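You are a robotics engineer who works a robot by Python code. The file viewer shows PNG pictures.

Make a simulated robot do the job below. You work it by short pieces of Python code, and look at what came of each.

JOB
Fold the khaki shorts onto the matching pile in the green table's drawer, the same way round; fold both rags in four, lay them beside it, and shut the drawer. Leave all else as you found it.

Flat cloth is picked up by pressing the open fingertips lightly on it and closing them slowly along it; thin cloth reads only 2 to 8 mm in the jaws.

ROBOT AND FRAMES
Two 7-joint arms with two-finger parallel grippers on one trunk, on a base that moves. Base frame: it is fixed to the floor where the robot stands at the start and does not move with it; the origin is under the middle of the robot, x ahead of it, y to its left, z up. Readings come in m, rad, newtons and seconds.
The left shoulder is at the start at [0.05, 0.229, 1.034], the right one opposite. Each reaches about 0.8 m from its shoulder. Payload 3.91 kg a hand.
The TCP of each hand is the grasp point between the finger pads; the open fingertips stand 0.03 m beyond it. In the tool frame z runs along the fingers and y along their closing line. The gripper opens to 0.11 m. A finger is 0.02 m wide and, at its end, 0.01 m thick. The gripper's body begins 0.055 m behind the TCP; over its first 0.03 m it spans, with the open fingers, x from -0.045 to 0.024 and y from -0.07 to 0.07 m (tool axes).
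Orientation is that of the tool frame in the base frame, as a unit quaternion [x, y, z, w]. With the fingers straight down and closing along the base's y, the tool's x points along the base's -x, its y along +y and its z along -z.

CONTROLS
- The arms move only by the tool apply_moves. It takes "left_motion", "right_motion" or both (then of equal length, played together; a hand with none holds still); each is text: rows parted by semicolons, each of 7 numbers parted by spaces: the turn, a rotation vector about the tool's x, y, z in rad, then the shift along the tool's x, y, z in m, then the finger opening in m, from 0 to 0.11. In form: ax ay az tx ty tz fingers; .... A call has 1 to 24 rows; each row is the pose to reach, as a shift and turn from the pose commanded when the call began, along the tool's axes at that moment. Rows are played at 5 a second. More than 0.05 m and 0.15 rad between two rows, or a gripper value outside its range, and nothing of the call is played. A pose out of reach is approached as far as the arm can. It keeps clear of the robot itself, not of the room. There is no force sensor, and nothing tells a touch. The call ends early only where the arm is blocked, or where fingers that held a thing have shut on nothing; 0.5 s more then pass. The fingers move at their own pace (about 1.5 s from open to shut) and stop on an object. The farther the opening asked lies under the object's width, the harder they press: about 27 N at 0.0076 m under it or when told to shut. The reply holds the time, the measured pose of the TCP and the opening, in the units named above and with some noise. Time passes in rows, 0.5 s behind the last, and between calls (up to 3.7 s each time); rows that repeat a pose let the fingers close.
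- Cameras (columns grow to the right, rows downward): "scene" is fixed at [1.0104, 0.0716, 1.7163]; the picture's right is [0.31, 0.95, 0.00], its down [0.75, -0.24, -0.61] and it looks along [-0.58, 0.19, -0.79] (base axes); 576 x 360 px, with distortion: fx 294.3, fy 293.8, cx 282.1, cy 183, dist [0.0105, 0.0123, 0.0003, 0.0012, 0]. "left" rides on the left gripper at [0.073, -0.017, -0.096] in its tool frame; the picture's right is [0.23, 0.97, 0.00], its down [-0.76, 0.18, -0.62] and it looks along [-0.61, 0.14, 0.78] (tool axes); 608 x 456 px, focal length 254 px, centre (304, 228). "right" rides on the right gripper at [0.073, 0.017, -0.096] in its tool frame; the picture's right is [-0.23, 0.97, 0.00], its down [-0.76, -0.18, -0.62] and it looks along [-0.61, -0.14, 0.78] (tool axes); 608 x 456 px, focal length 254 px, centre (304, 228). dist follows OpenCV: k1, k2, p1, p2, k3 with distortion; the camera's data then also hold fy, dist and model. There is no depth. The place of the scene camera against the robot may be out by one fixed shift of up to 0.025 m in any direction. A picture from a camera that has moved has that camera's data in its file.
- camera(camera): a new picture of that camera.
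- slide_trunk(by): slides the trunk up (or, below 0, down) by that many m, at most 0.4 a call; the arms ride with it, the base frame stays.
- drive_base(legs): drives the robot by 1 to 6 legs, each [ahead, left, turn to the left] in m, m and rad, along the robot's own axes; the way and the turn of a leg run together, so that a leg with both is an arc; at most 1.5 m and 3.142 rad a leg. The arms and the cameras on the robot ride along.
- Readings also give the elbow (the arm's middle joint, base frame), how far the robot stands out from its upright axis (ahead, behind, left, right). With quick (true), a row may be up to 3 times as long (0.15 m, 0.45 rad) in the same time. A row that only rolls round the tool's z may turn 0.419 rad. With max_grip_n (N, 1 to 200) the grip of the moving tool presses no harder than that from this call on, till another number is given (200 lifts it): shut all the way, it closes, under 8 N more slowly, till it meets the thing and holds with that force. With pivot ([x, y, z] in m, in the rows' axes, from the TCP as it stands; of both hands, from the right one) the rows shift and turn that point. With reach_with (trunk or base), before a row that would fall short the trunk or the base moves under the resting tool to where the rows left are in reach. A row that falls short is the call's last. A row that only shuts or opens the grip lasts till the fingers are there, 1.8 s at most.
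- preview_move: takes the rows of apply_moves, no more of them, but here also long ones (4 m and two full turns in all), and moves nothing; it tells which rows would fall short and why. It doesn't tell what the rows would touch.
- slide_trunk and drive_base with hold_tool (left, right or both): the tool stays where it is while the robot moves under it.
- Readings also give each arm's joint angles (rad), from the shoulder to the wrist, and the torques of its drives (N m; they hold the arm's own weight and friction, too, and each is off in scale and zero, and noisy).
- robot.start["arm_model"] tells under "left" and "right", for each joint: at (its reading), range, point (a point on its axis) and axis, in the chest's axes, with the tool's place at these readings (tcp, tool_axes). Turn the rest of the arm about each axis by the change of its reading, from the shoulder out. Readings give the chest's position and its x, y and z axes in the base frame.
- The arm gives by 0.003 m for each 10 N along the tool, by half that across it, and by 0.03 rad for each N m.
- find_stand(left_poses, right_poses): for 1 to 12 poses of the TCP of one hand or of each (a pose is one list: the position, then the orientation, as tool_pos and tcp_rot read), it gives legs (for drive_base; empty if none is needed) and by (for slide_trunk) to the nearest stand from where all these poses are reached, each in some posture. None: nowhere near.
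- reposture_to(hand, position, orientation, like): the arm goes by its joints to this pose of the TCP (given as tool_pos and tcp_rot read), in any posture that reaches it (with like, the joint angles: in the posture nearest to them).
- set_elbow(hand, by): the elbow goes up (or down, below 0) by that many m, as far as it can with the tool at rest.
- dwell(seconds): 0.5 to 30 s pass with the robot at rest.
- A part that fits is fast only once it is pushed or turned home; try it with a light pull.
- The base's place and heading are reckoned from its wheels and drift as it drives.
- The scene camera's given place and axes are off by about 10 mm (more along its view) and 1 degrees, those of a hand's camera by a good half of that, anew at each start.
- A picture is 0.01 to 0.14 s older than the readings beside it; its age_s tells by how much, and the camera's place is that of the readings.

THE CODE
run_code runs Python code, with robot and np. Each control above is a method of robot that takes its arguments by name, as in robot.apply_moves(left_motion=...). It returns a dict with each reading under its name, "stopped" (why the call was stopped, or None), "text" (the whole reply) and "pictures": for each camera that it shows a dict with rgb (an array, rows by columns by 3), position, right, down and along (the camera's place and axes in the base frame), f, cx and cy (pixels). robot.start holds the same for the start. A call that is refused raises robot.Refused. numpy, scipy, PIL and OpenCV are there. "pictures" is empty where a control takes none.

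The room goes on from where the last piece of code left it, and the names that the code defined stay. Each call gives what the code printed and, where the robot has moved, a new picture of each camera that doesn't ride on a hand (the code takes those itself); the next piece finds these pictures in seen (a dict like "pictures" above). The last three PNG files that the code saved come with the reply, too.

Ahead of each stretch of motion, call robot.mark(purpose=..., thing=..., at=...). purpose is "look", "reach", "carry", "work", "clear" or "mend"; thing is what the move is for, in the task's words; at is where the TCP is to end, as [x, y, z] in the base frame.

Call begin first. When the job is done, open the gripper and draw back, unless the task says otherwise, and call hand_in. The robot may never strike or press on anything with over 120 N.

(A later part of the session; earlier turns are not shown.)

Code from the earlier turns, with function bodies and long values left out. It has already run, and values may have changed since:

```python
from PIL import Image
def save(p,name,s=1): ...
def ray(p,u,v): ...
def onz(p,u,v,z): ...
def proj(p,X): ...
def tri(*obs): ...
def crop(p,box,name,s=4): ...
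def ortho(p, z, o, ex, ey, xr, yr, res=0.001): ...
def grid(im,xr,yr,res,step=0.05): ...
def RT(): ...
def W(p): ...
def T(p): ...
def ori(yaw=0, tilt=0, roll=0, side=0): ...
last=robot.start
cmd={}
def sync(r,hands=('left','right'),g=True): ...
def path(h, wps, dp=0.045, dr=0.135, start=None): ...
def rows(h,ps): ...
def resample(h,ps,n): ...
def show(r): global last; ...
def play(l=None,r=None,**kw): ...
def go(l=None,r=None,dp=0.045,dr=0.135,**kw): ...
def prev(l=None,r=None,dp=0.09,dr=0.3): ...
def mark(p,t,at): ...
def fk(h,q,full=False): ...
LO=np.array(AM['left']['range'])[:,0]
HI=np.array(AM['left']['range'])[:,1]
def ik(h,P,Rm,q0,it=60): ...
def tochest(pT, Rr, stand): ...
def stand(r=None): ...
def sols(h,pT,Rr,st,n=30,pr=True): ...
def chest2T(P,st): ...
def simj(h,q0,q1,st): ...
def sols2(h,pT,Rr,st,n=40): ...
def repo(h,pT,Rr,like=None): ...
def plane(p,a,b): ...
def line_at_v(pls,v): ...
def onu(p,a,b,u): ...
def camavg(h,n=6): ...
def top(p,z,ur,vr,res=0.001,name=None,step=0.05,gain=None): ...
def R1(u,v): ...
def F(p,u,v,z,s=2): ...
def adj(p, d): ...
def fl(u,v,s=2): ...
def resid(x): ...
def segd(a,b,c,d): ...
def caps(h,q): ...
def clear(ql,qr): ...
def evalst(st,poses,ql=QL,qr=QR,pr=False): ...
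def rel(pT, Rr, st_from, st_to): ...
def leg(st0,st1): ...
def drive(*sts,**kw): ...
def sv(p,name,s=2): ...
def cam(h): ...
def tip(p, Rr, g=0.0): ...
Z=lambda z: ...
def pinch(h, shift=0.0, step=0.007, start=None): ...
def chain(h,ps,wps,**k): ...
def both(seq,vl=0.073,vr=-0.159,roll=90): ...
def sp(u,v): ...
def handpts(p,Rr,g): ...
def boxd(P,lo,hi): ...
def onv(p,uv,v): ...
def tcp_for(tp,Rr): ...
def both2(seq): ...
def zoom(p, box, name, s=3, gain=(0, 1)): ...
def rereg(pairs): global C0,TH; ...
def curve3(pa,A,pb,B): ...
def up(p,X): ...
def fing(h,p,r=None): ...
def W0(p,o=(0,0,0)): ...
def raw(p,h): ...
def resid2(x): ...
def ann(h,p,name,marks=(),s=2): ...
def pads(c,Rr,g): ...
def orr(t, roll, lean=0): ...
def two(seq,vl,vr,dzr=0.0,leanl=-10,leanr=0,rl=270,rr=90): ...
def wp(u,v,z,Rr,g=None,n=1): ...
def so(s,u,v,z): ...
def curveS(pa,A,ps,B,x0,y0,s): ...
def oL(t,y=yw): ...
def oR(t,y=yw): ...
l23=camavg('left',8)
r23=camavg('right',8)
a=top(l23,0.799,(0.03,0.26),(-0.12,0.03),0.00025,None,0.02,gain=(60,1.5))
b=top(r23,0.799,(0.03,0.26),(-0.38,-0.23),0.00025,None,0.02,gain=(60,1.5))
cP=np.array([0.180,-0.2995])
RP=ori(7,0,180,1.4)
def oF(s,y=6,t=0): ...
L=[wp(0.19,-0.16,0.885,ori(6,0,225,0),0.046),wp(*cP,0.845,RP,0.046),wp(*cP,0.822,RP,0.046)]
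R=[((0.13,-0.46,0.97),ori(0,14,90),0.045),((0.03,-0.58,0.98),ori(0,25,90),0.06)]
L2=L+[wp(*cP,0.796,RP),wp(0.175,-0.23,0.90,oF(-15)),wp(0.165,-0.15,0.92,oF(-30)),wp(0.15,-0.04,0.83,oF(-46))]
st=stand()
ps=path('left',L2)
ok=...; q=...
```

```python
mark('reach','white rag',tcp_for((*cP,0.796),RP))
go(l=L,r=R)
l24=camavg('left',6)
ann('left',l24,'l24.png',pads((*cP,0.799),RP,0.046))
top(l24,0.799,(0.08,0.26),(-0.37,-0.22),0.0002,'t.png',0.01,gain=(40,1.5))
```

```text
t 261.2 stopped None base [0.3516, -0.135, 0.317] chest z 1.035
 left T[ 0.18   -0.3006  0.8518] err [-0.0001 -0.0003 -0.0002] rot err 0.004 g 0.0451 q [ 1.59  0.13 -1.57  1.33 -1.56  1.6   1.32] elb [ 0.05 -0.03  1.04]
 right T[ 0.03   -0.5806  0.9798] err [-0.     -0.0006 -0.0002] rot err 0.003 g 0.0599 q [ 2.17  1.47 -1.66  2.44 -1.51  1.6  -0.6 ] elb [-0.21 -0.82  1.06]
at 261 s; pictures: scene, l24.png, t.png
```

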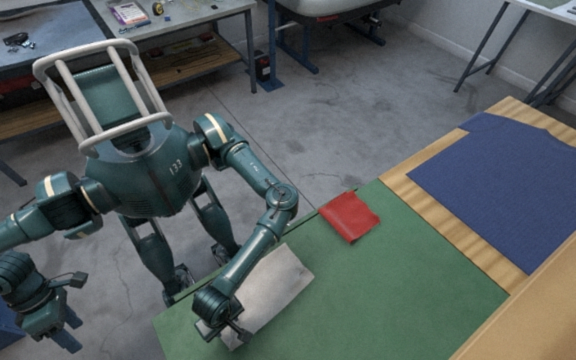

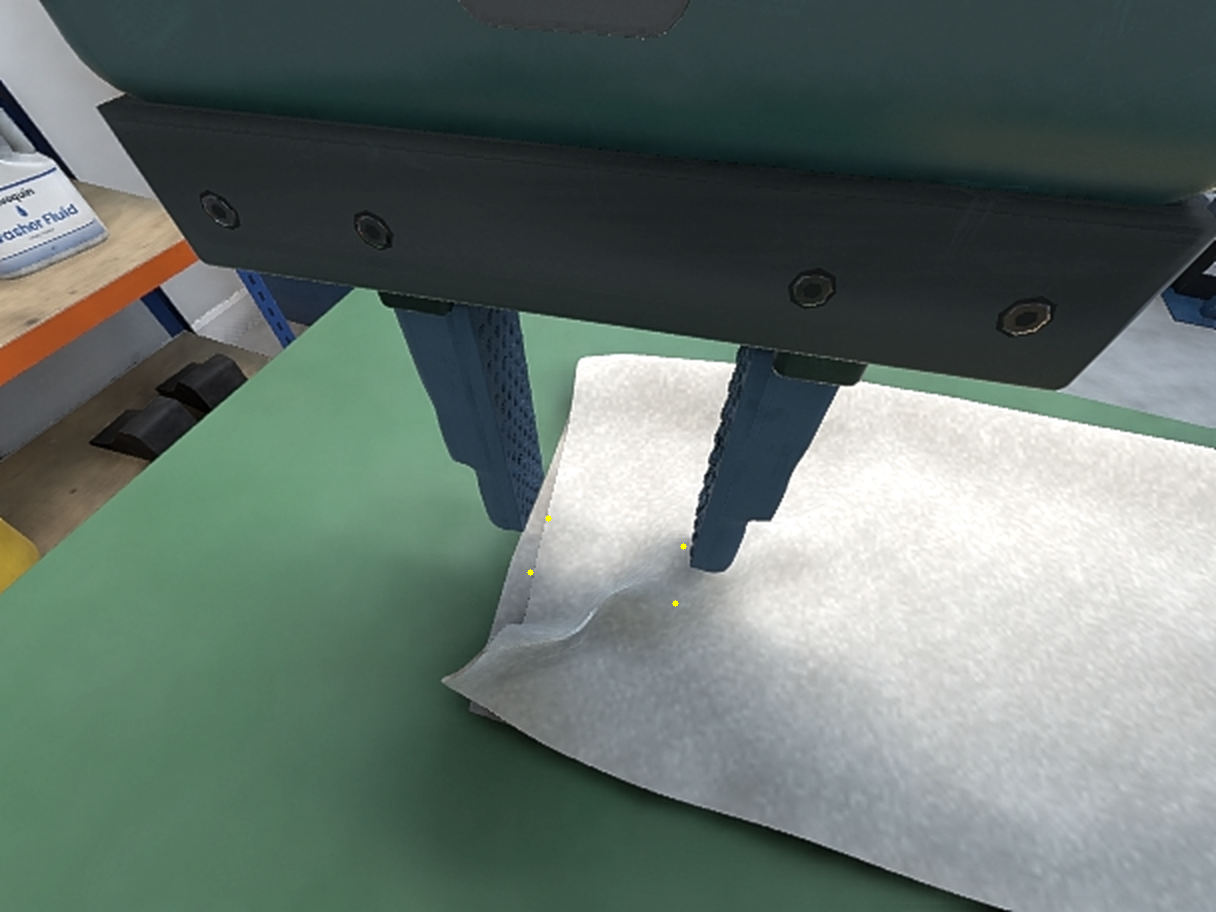

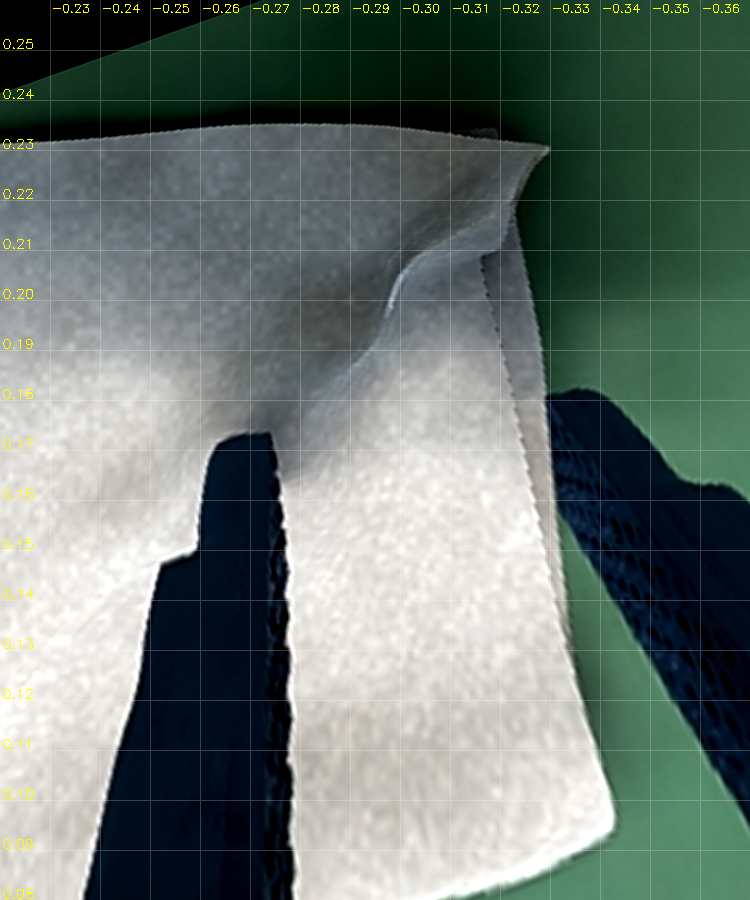

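```python
cP=np.array([0.1805,-0.3003]);RP=ori(9.5,0,180,1.4)
go(l=[wp(*cP,0.806,RP,0.046),wp(*cP,0.7950,RP,0.046,2)])
l25=camavg('left',4); zoom(l25,(400,380,850,700),'l25.png',2,(0,1.3))
```

```text
t 262.3 stopped None base [0.3516, -0.135, 0.317] chest z 1.035
 left T[ 0.1801 -0.3014  0.8291] err [-0.0005 -0.0003  0.0041] rot err 0.008 g 0.0448 q [ 1.55  0.13 -1.6   1.32 -1.59  1.56  1.37] elb [ 0.05 -0.03  1.03]
 right T[ 0.0298 -0.5802  0.9799] err [-0.0002 -0.0002 -0.0001] rot err 0.003 g 0.0599 q [ 2.17  1.46 -1.66  2.44 -1.51  1.6  -0.6 ] elb [-0.21 -0.82  1.06]
at 262 s; pictures: scene, l25.png
```

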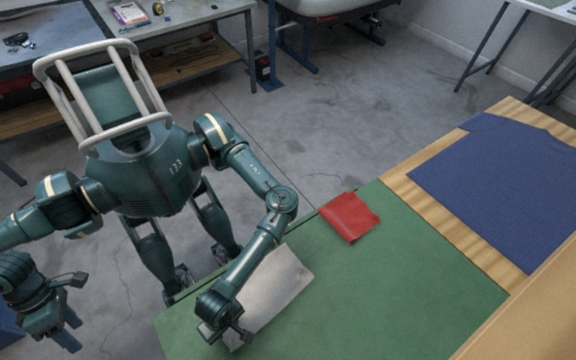

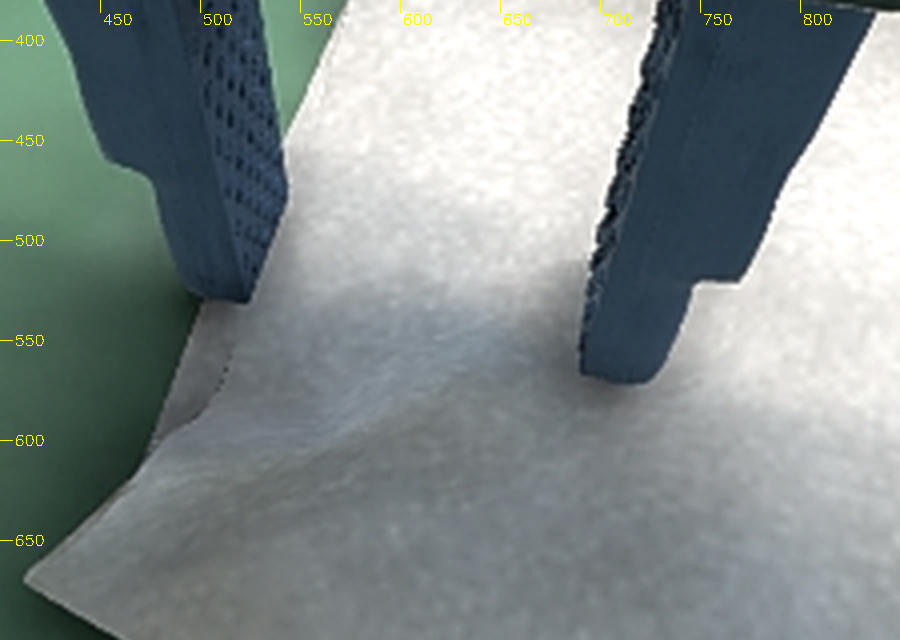

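```python
PL=pinch('left',-1,step=0.0052)
play(PL[:4])
l26=camavg('left',4); zoom(l26,(400,380,850,700),'l26.png',2,(0,1.3))
```

```text
t 263.4 stopped None base [0.3516, -0.135, 0.317] chest z 1.035
 left T[ 0.1786 -0.294   0.8292] err [-0.0003 -0.0029  0.004 ] rot err 0.005 g 0.0259 q [ 1.55  0.15 -1.6   1.35 -1.59  1.56  1.37] elb [ 0.05 -0.03  1.03]
 right T[ 0.0296 -0.5802  0.9801] err [-0.0004 -0.0002  0.0001] rot err 0.003 g 0.0599 q [ 2.17  1.46 -1.66  2.44 -1.5   1.61 -0.6 ] elb [-0.21 -0.82  1.06]
at 263 s; pictures: scene, l26.png
```

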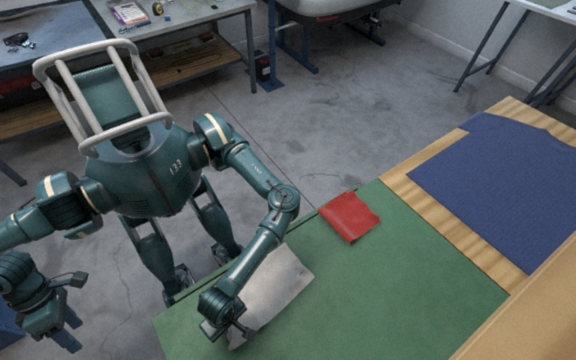

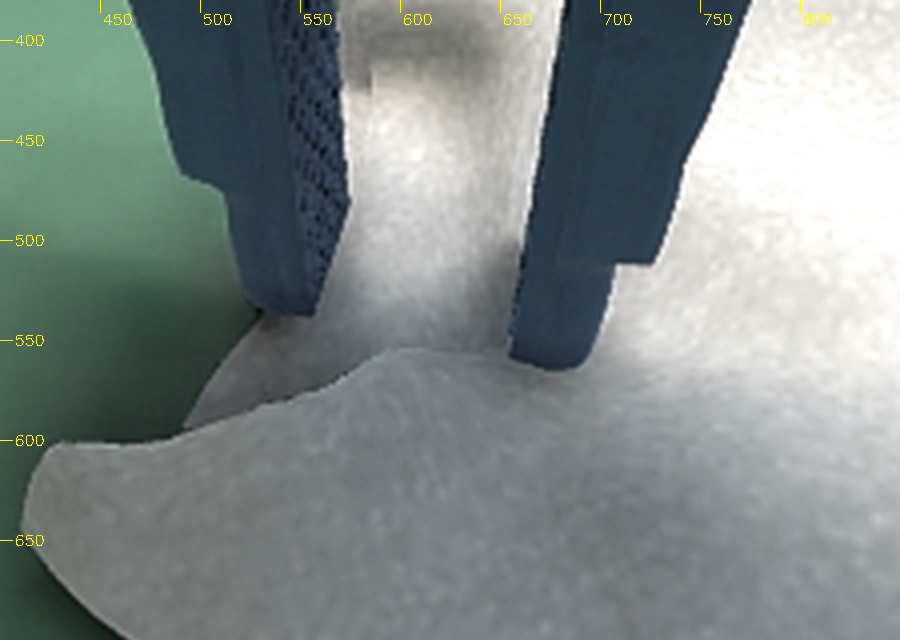

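```python
l26=camavg('left',8); sv(l26,'l26.png'); zoom(l26,(480,330,760,620),'z.png',4,(90,1.7))
```

```text
at 263 s; pictures: l26.png, z.png
```

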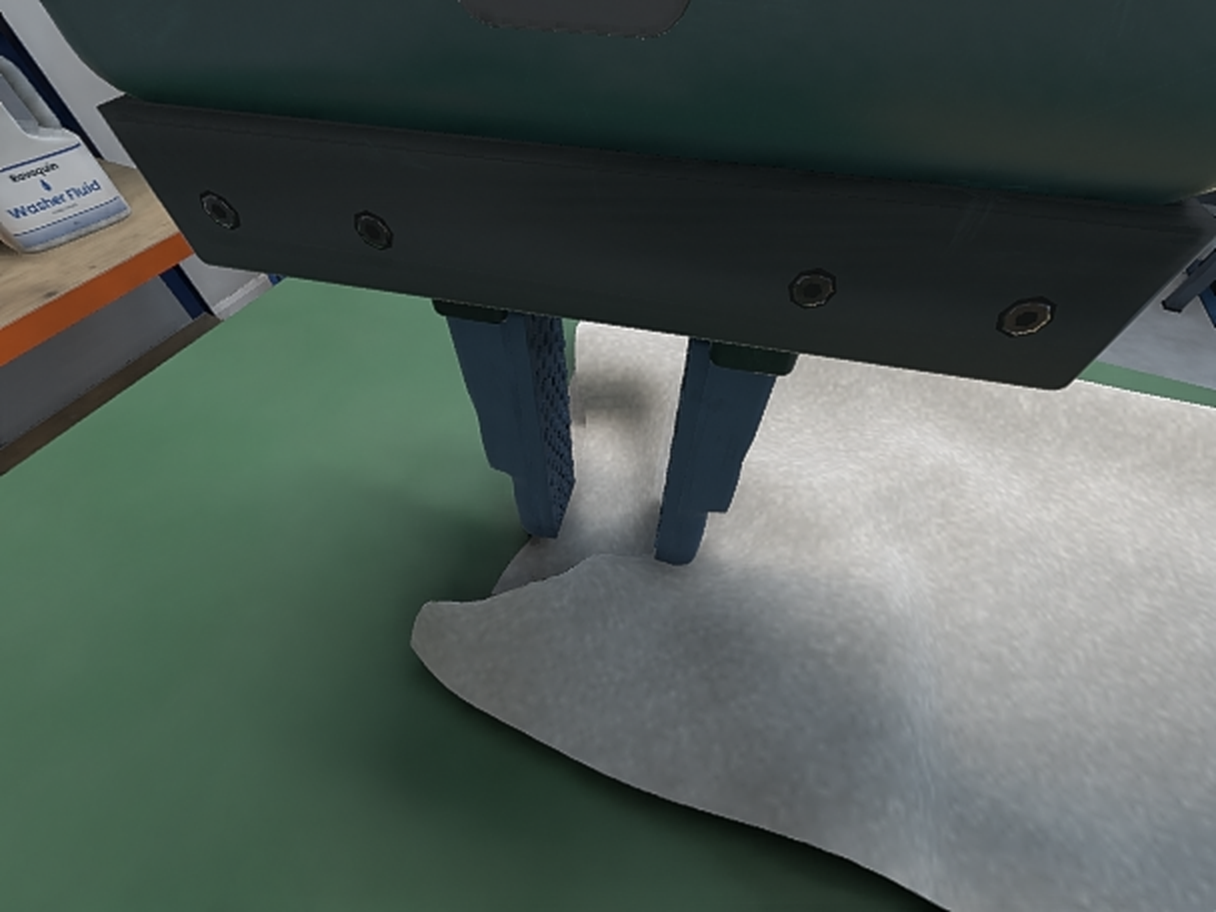

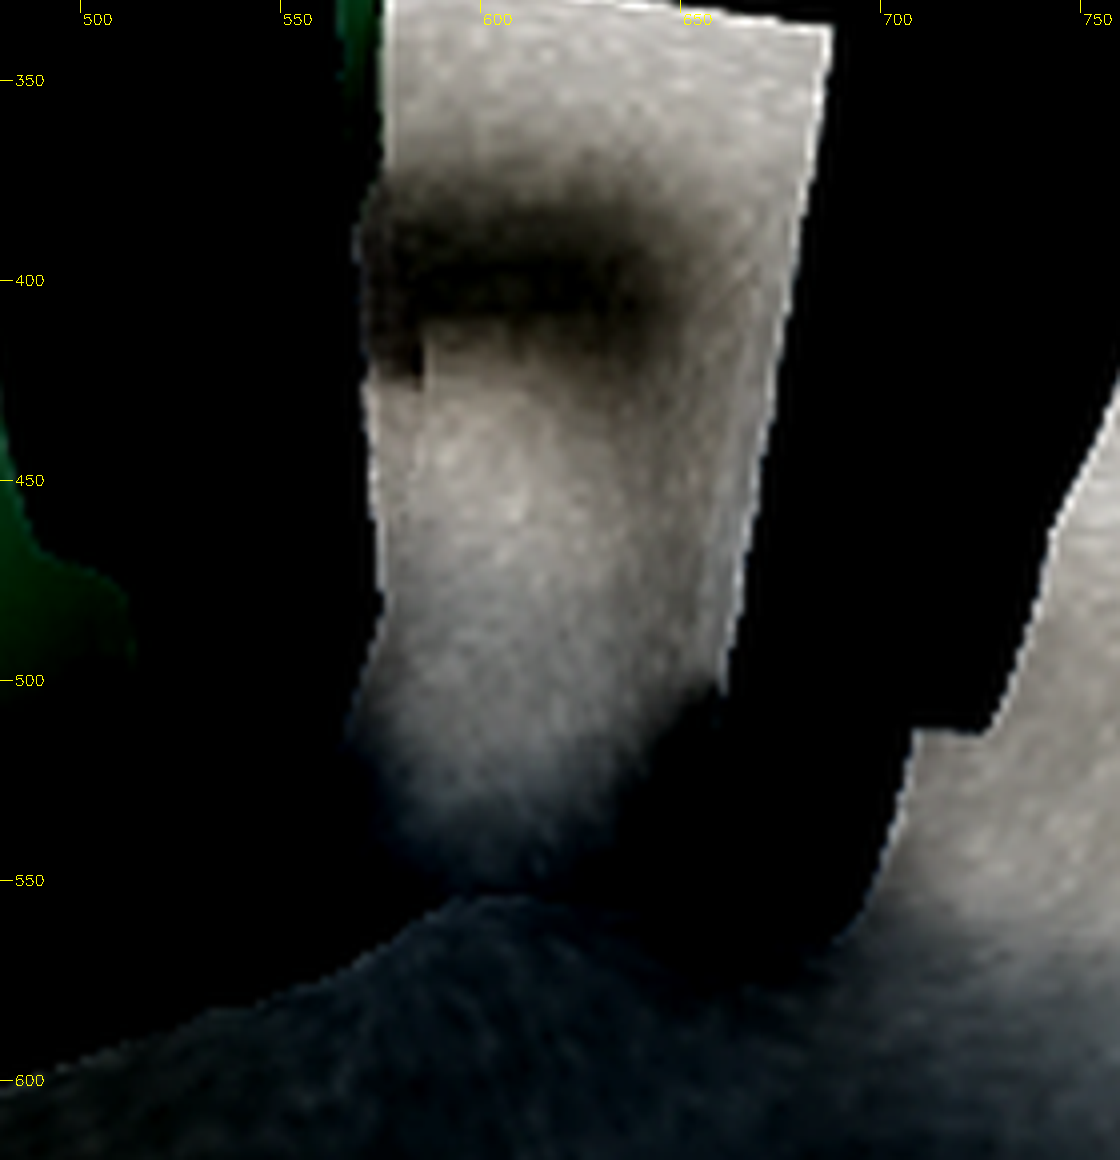

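```python
tp=T(cmd['left'][0])+(RT().inv()*cmd['left'][1]).apply([0,0,0.03]);print(tp,cmd['left'][2])
RP2=ori(9.5,0,180,0.0);b2=np.array([-np.sin(np.radians(9.5)),np.cos(np.radians(9.5)),0])
go(l=[wp(*(tp-0.001*b2-Z(0.0005)),RP2,0.026),wp(*(tp+0.001*b2-Z(0.0005)),RP2,0.021),wp(*(tp+0.003*b2-Z(0.0005)),RP2,0.016)])
l27=camavg('left',8); zoom(l27,(400,330,950,700),'z.png',2,(30,1.5))
```

```text
[ 0.1789 -0.2904  0.7952] 0.026
t 264.4 stopped None base [0.3517, -0.135, 0.317] chest z 1.035
 left T[ 0.1784 -0.2897  0.8292] err [ 0.     -0.0022  0.0045] rot err 0.008 g 0.0155 q [ 1.55  0.18 -1.59  1.38 -1.59  1.54  1.37] elb [ 0.05 -0.02  1.03]
 right T[ 0.0296 -0.5802  0.9801] err [-0.0004 -0.0002  0.0001] rot err 0.003 g 0.0599 q [ 2.17  1.46 -1.66  2.44 -1.5   1.61 -0.6 ] elb [-0.21 -0.82  1.06]
at 264 s; pictures: scene, z.png
```

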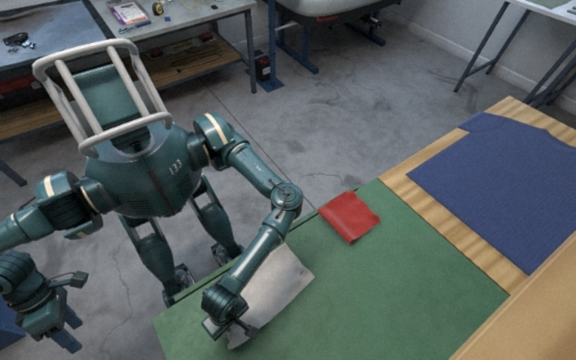

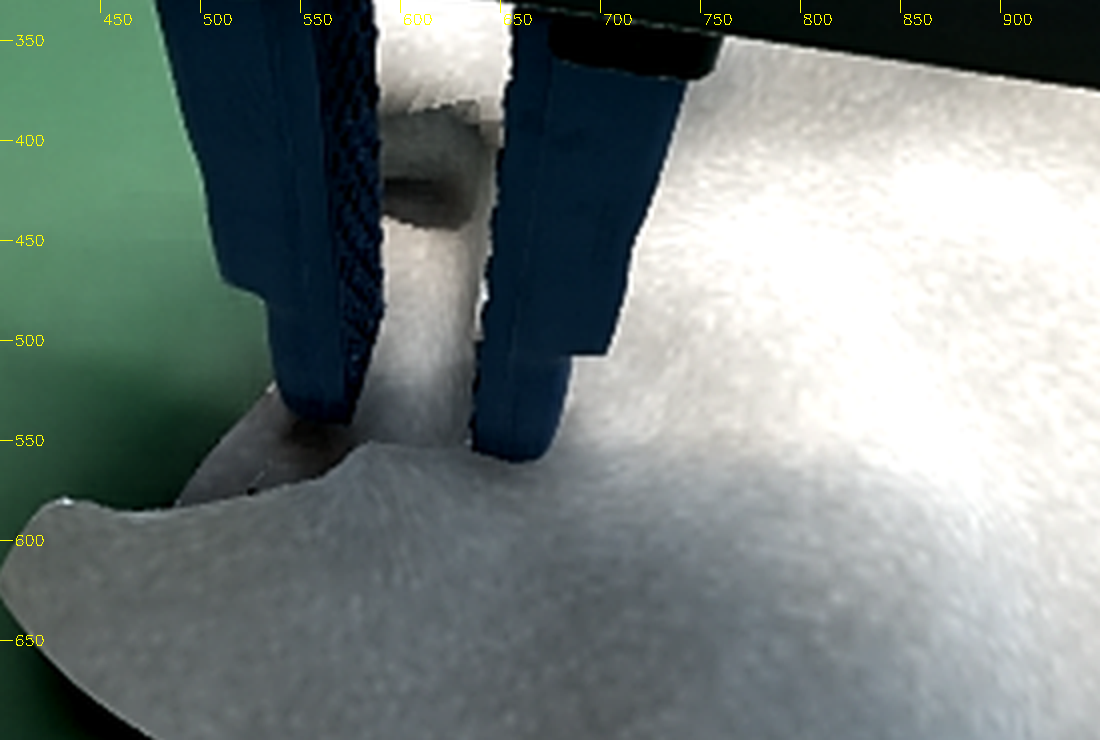

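```python
play(pinch('left',-0.6,step=0.005))
l28=camavg('left',8); zoom(l28,(400,330,950,700),'z.png',2,(30,1.5))
```

```text
t 269.9 stopped None base [0.3516, -0.135, 0.317] chest z 1.035
 left T[ 0.1775 -0.287   0.829 ] err [-0.0004 -0.0025  0.0043] rot err 0.009 g 0.0067 q [ 1.54  0.19 -1.59  1.39 -1.59  1.54  1.36] elb [ 0.05 -0.01  1.03]
 right T[ 0.0296 -0.5802  0.9801] err [-0.0004 -0.0002  0.0001] rot err 0.003 g 0.0599 q [ 2.17  1.46 -1.66  2.44 -1.5   1.61 -0.6 ] elb [-0.21 -0.82  1.06]
at 270 s; pictures: scene, z.png
```

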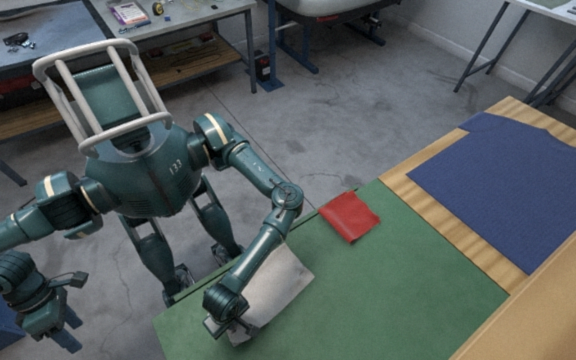

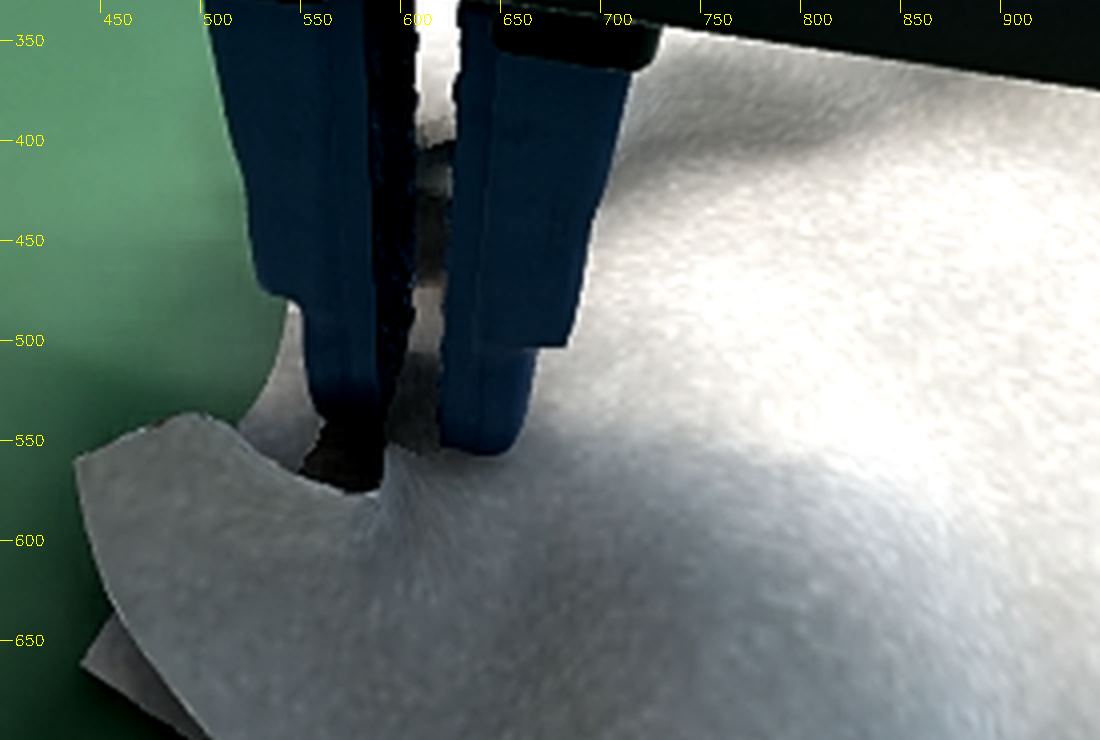

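```python
mark('work','white rag',tcp_for((0.152,-0.045,0.815),oF(-46)))
go(l=[wp(0.1775,-0.284,0.815,oF(-2,9),None,1),wp(0.176,-0.27,0.848,oF(-8,8),None,2)])
l29=camavg('left',4); sv(l29,'l29.png')
s10=camavg('scene',4); Image.fromarray(s10['rgb']).crop((160,220,340,360)).resize((1080,840),Image.LANCZOS).save('s10.png')
r29=camavg('right',3); sv(r29,'r29.png')
```

```text
t 271.0 stopped None base [0.3516, -0.135, 0.317] chest z 1.035
 left T[ 0.1751 -0.2661  0.8778] err [-0.0003 -0.0003  0.0001] rot err 0.006 g 0.0019 q [ 1.58  0.34 -1.49  1.53 -1.53  1.52  1.34] elb [0.04 0.03 1.04]
 right T[ 0.03   -0.5801  0.9801] err [ 0.     -0.0001  0.0001] rot err 0.003 g 0.0599 q [ 2.17  1.46 -1.66  2.44 -1.5   1.61 -0.6 ] elb [-0.21 -0.82  1.06]
at 271 s; pictures: scene, l29.png, s10.png, r29.png
```

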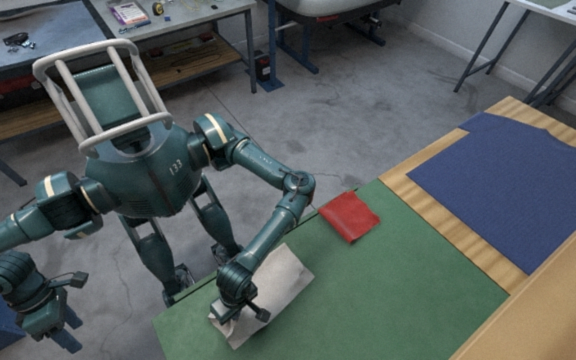

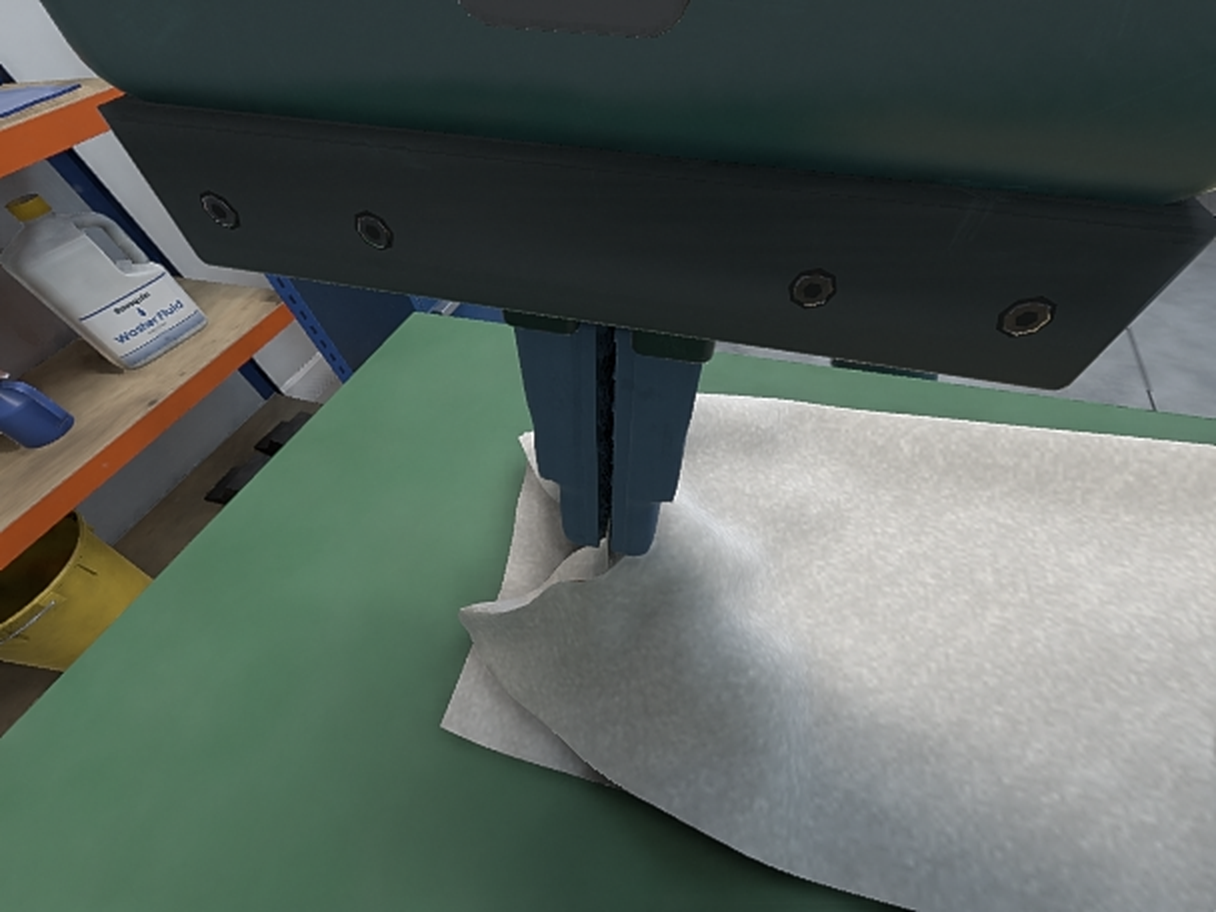

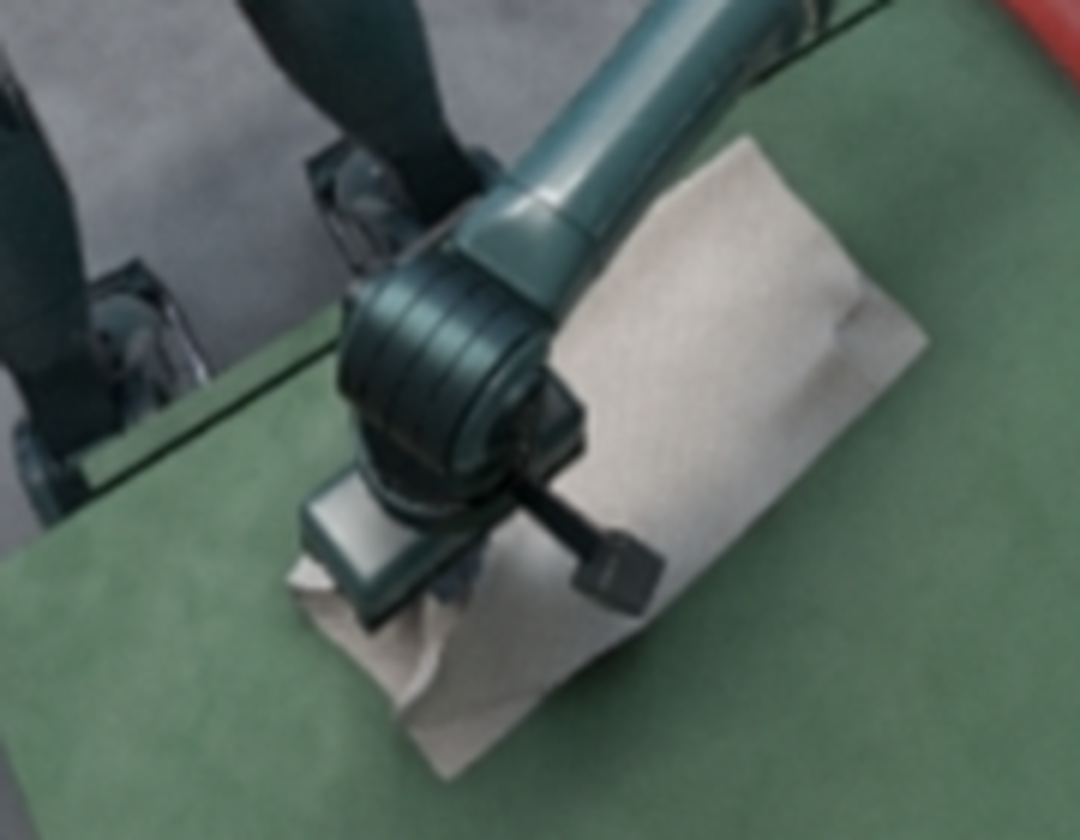

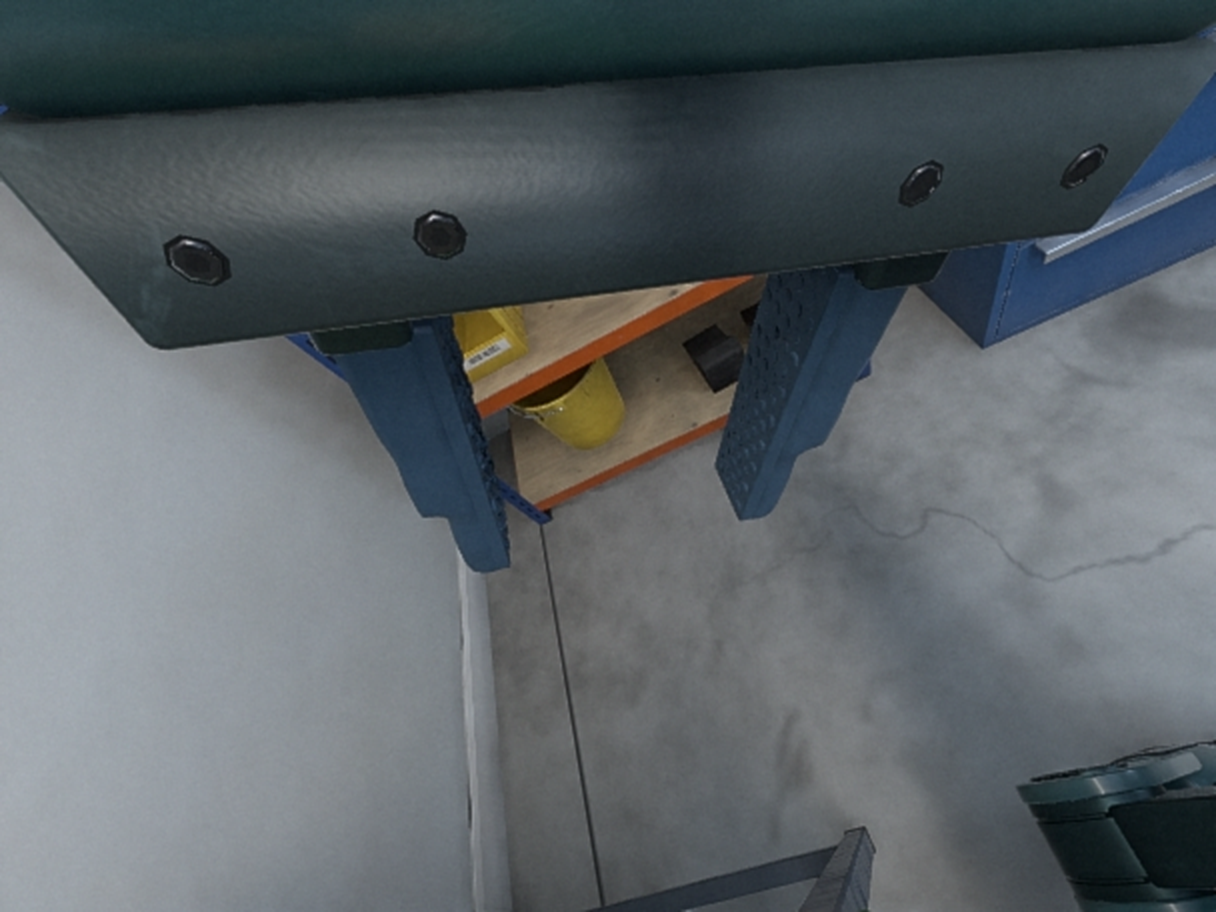

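```python
print('lower corner',F(l29,441,726,0.797),'rack foot',F(r29,545,518,0.0),F(r29,870,372,0.0),'cabinet',F(r29,985,345,0.0))
Ra=oF(-3,8)
mark('mend','white rag',tcp_for((0.182,-0.33,0.83),Ra))
go(l=[wp(0.179,-0.288,0.828,Ra,None,2),wp(0.1805,-0.296,0.809,Ra,None,2),
      wp(0.181,-0.303,0.808,Ra,0.016),wp(0.182,-0.313,0.808,Ra,0.036,2),wp(0.184,-0.328,0.812,Ra,0.05,2),wp(0.178,-0.305,0.85,oF(0,7),0.07,2)])
l30=camavg('left',5); sv(l30,'l30.png')
s11=camavg('scene',4); top(s11,0.8,(-0.05,0.4),(-0.5,0.15),0.0007,'s11.png')
```

```text
lower corner [ 0.2356 -0.3131  0.797 ] rack foot [ 0.5158 -1.2458  0.    ] [-0.3684 -1.2419  0.    ] cabinet [-0.5884 -1.1816  0.    ]
t 273.6 stopped None base [0.3516, -0.135, 0.317] chest z 1.035
 left T[ 0.1772 -0.3051  0.8807] err [-0.0008 -0.0001  0.0007] rot err 0.007 g 0.0696 q [ 1.62  0.13 -1.53  1.34 -1.53  1.62  1.33] elb [ 0.05 -0.03  1.05]
 right T[ 0.03 -0.58  0.98] err [-0. -0.  0.] rot err 0.003 g 0.0599 q [ 2.17  1.46 -1.66  2.44 -1.5   1.61 -0.6 ] elb [-0.21 -0.82  1.06]
at 274 s; pictures: scene, l30.png, s11.png
```

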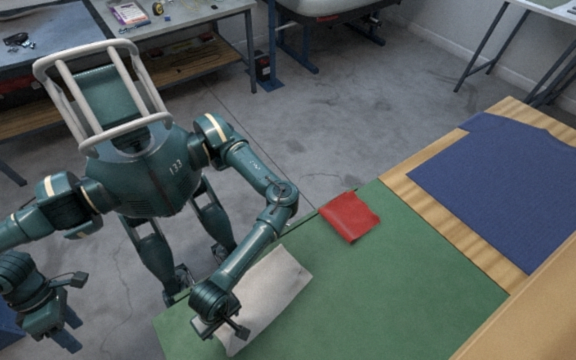

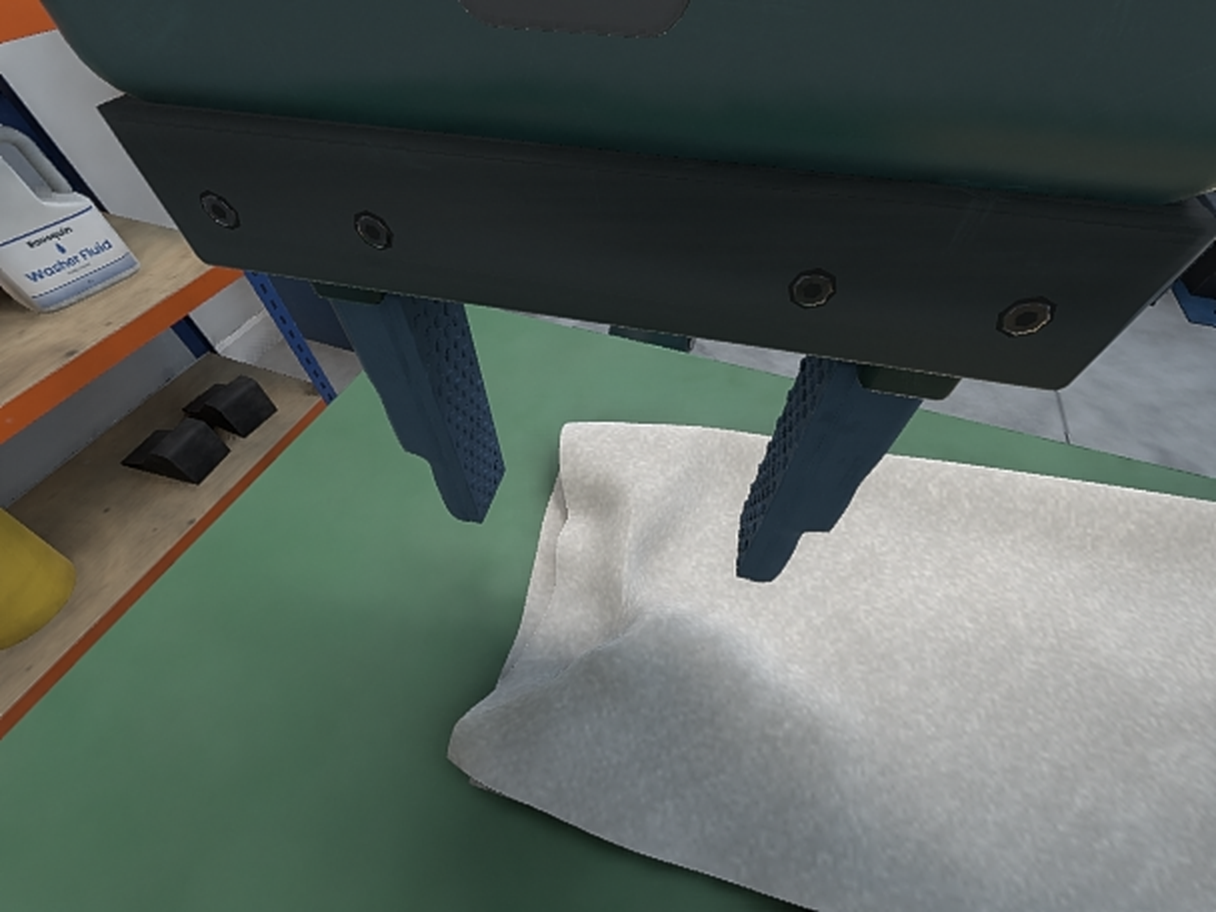

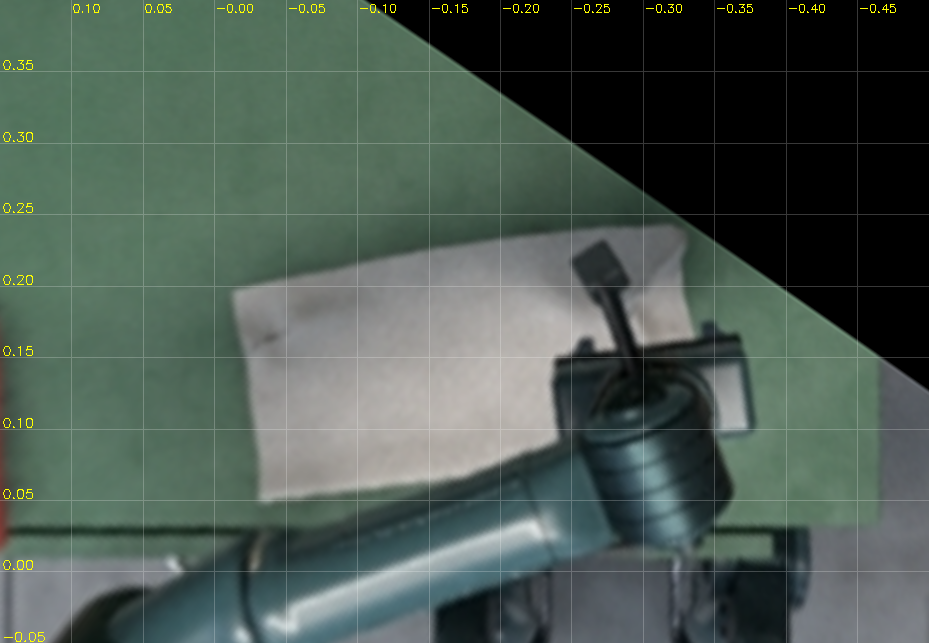

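```python
top(l30,0.799,(0.04,0.28),(-0.5,-0.18),0.0003,'t.png',0.02,gain=(30,1.4))
st=stand()
for roll in (0,180):
    oS=lambda s,t=0:ori(0,t,roll,s)
    Rw=[wp(0.09,-0.60,0.88,oS(42),0.06),wp(0.09,-0.455,0.813,oS(42)),wp(0.09,-0.43,0.88,oS(30)),wp(0.09,-0.335,0.93,oS(5)),wp(0.09,-0.25,0.89,oS(-15)),wp(0.09,-0.205,0.815,oS(-28)),wp(0.09,-0.16,0.87,oS(-25))]
    q=np.array(last['right_joint angles']);print('roll',roll)
    for i,(p,Rr,g) in enumerate(path('right',Rw)):
        q,e=ik('right',*tochest(T(p),Rr,st),q,60)
        if i%3==0 or e>0.002: print(i,T(p).round(3),q.round(2),round(e,4),round(np.minimum(q-LO,HI-q).min(),2))
```

```text
roll 0
0 [ 0.035 -0.583  0.974] [ 2.15  1.53 -1.67  2.42 -1.5   1.53 -0.79] 0.0 0.09
3 [ 0.05  -0.593  0.954] [ 2.09  1.65 -1.73  2.32 -1.4   1.32 -1.38] 0.0 0.19
6 [ 0.065 -0.603  0.935] [ 2.04  1.65 -1.82  2.14 -1.18  1.24 -1.99] 0.0 0.37
9 [ 0.08  -0.613  0.915] [ 1.98  1.56 -1.9   1.92 -0.95  1.28 -2.58] 0.0 0.42
12 [ 0.09  -0.584  0.886] [ 1.9   1.42 -1.96  1.84 -0.83  1.24 -2.88] 0.0 0.12
15 [ 0.09  -0.475  0.835] [ 1.79  1.2  -2.03  2.   -0.93  0.87 -2.69] 0.0 0.31
18 [ 0.09  -0.418  0.919] [ 2.09  0.91 -2.    2.05 -1.06  1.08 -2.17] 0.0001 0.47
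21 [ 0.09  -0.338  0.96 ] [ 2.21  0.46 -1.95  1.86 -1.01  1.28 -1.91] 0.0 0.62
24 [ 0.09  -0.242  0.919] [ 2.15 -0.08 -2.    1.5  -0.98  1.47 -1.8 ] 0.0001 0.32
27 [ 0.09  -0.191  0.841] [ 1.86 -0.38 -2.02  1.14 -1.16  1.69 -1.76] 0.0001 0.02
29 [ 0.09  -0.147  0.897] [ 1.68 -0.38 -1.58  1.04 -1.52  1.99 -1.74] 0.0124 0.02
roll 180
0 [ 0.034 -0.583  0.974] [ 2.15  1.46 -1.67  2.38 -1.47  1.61 -0.53] 0.0 0.13
3 [ 0.047 -0.591  0.958] [ 2.1   1.44 -1.72  2.22 -1.34  1.59 -0.32] 0.0 0.29
6 [ 0.06  -0.6    0.941] [ 2.04  1.43 -1.77  2.06 -1.21  1.55 -0.15] 0.0 0.45
9 [ 0.073 -0.609  0.924] [ 1.97  1.43 -1.81  1.91 -1.05  1.49  0.01] 0.0 0.52
12 [ 0.086 -0.617  0.908] [ 1.9   1.45 -1.86  1.79 -0.88  1.4   0.16] 0.0 0.6
15 [ 0.09  -0.548  0.869] [ 1.81  1.37 -1.93  1.91 -0.87  1.13  0.32] 0.0 0.61
18 [ 0.09  -0.46   0.871] [ 1.87  1.15 -1.96  2.04 -1.03  0.97  0.67] 0.0002 0.47
21 [ 0.09  -0.391  0.933] [ 2.09  0.78 -1.93  2.01 -1.09  1.17  1.11] 0.0001 0.5
24 [ 0.09  -0.306  0.946] [ 2.16  0.29 -1.92  1.77 -1.04  1.36  1.31] 0.0 0.64
27 [ 0.09  -0.225  0.893] [ 2.07 -0.18 -2.01  1.41 -1.03  1.53  1.37] 0.0 0.22
30 [ 0.09  -0.169  0.869] [ 1.73 -0.38 -1.76  1.05 -1.4   1.89  1.4 ] 0.0001 0.02
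31 [ 0.09  -0.147  0.897] [ 1.68 -0.38 -1.58  1.04 -1.52  1.99  1.4 ] 0.0124 0.02
at 274 s; pictures: t.png
```

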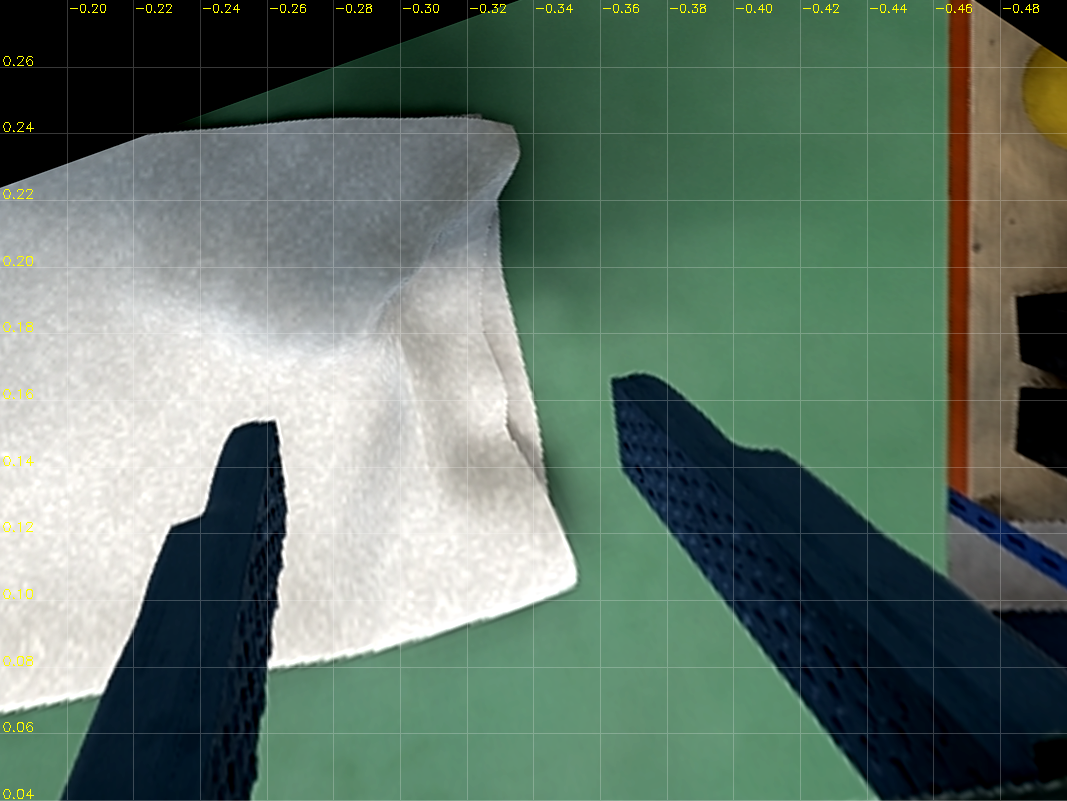

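```python
oS=lambda s,t=0:ori(0,t,180,s)
P0=np.array([0.168,-0.248]);P1=np.array([0.089,-0.403])
Pm=P0+(P1-P0)*0.3
L=[wp(*P0,0.818,oF(0,9.5),0.075,4),wp(*P0,0.805,oF(0,9.5),0.075,1),wp(*P0,0.797,oF(0,9.5),0.075,2)]
R=[wp(0.09,-0.60,0.89,oS(42),0.07)]
r=prev(l=L,r=R)
if 'every row' in r['text']:
    mark('reach','white rag',L[-1][0])
    go(l=L,r=R)
    mark('carry','white rag',tcp_for((*P1,0.797),oF(0,0)))
    go(l=[wp(*Pm,0.797,oF(0,9.5*0.65),0.075,3)])
    l31=camavg('left',4); sv(l31,'l31.png')
    s12=camavg('scene',4); top(s12,0.8,(-0.05,0.3),(-0.55,0.05),0.0007,'s12.png')
```

```text
every row is in reach
t 277.1 stopped None base [0.3516, -0.135, 0.317] chest z 1.035
 left T[ 0.1674 -0.2488  0.8287] err [-0.0006 -0.0008  0.0017] rot err 0.006 g 0.0755 q [ 1.54  0.32 -1.58  1.53 -1.6   1.55  1.38] elb [0.04 0.03 1.03]
 right T[ 0.0891 -0.6205  0.912 ] err [-0.0009 -0.0005 -0.0003] rot err 0.004 g 0.0692 q [ 1.81  1.46 -1.78  1.75 -0.83  1.4   0.24] elb [-0.2  -0.82  1.04]
t 278.3 stopped None base [0.3516, -0.135, 0.317] chest z 1.035
 left T[ 0.1443 -0.2941  0.8289] err [-0.      0.0004  0.0019] rot err 0.008 g 0.0747 q [ 1.54  0.21 -1.58  1.53 -1.61  1.55  1.44] elb [ 0.05 -0.01  1.03]
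 right T[ 0.0893 -0.6204  0.9123] err [-0.0007 -0.0003  0.    ] rot err 0.003 g 0.0692 q [ 1.81  1.46 -1.78  1.75 -0.83  1.4   0.24] elb [-0.2  -0.82  1.04]
at 278 s; pictures: scene, l31.png, s12.png
```

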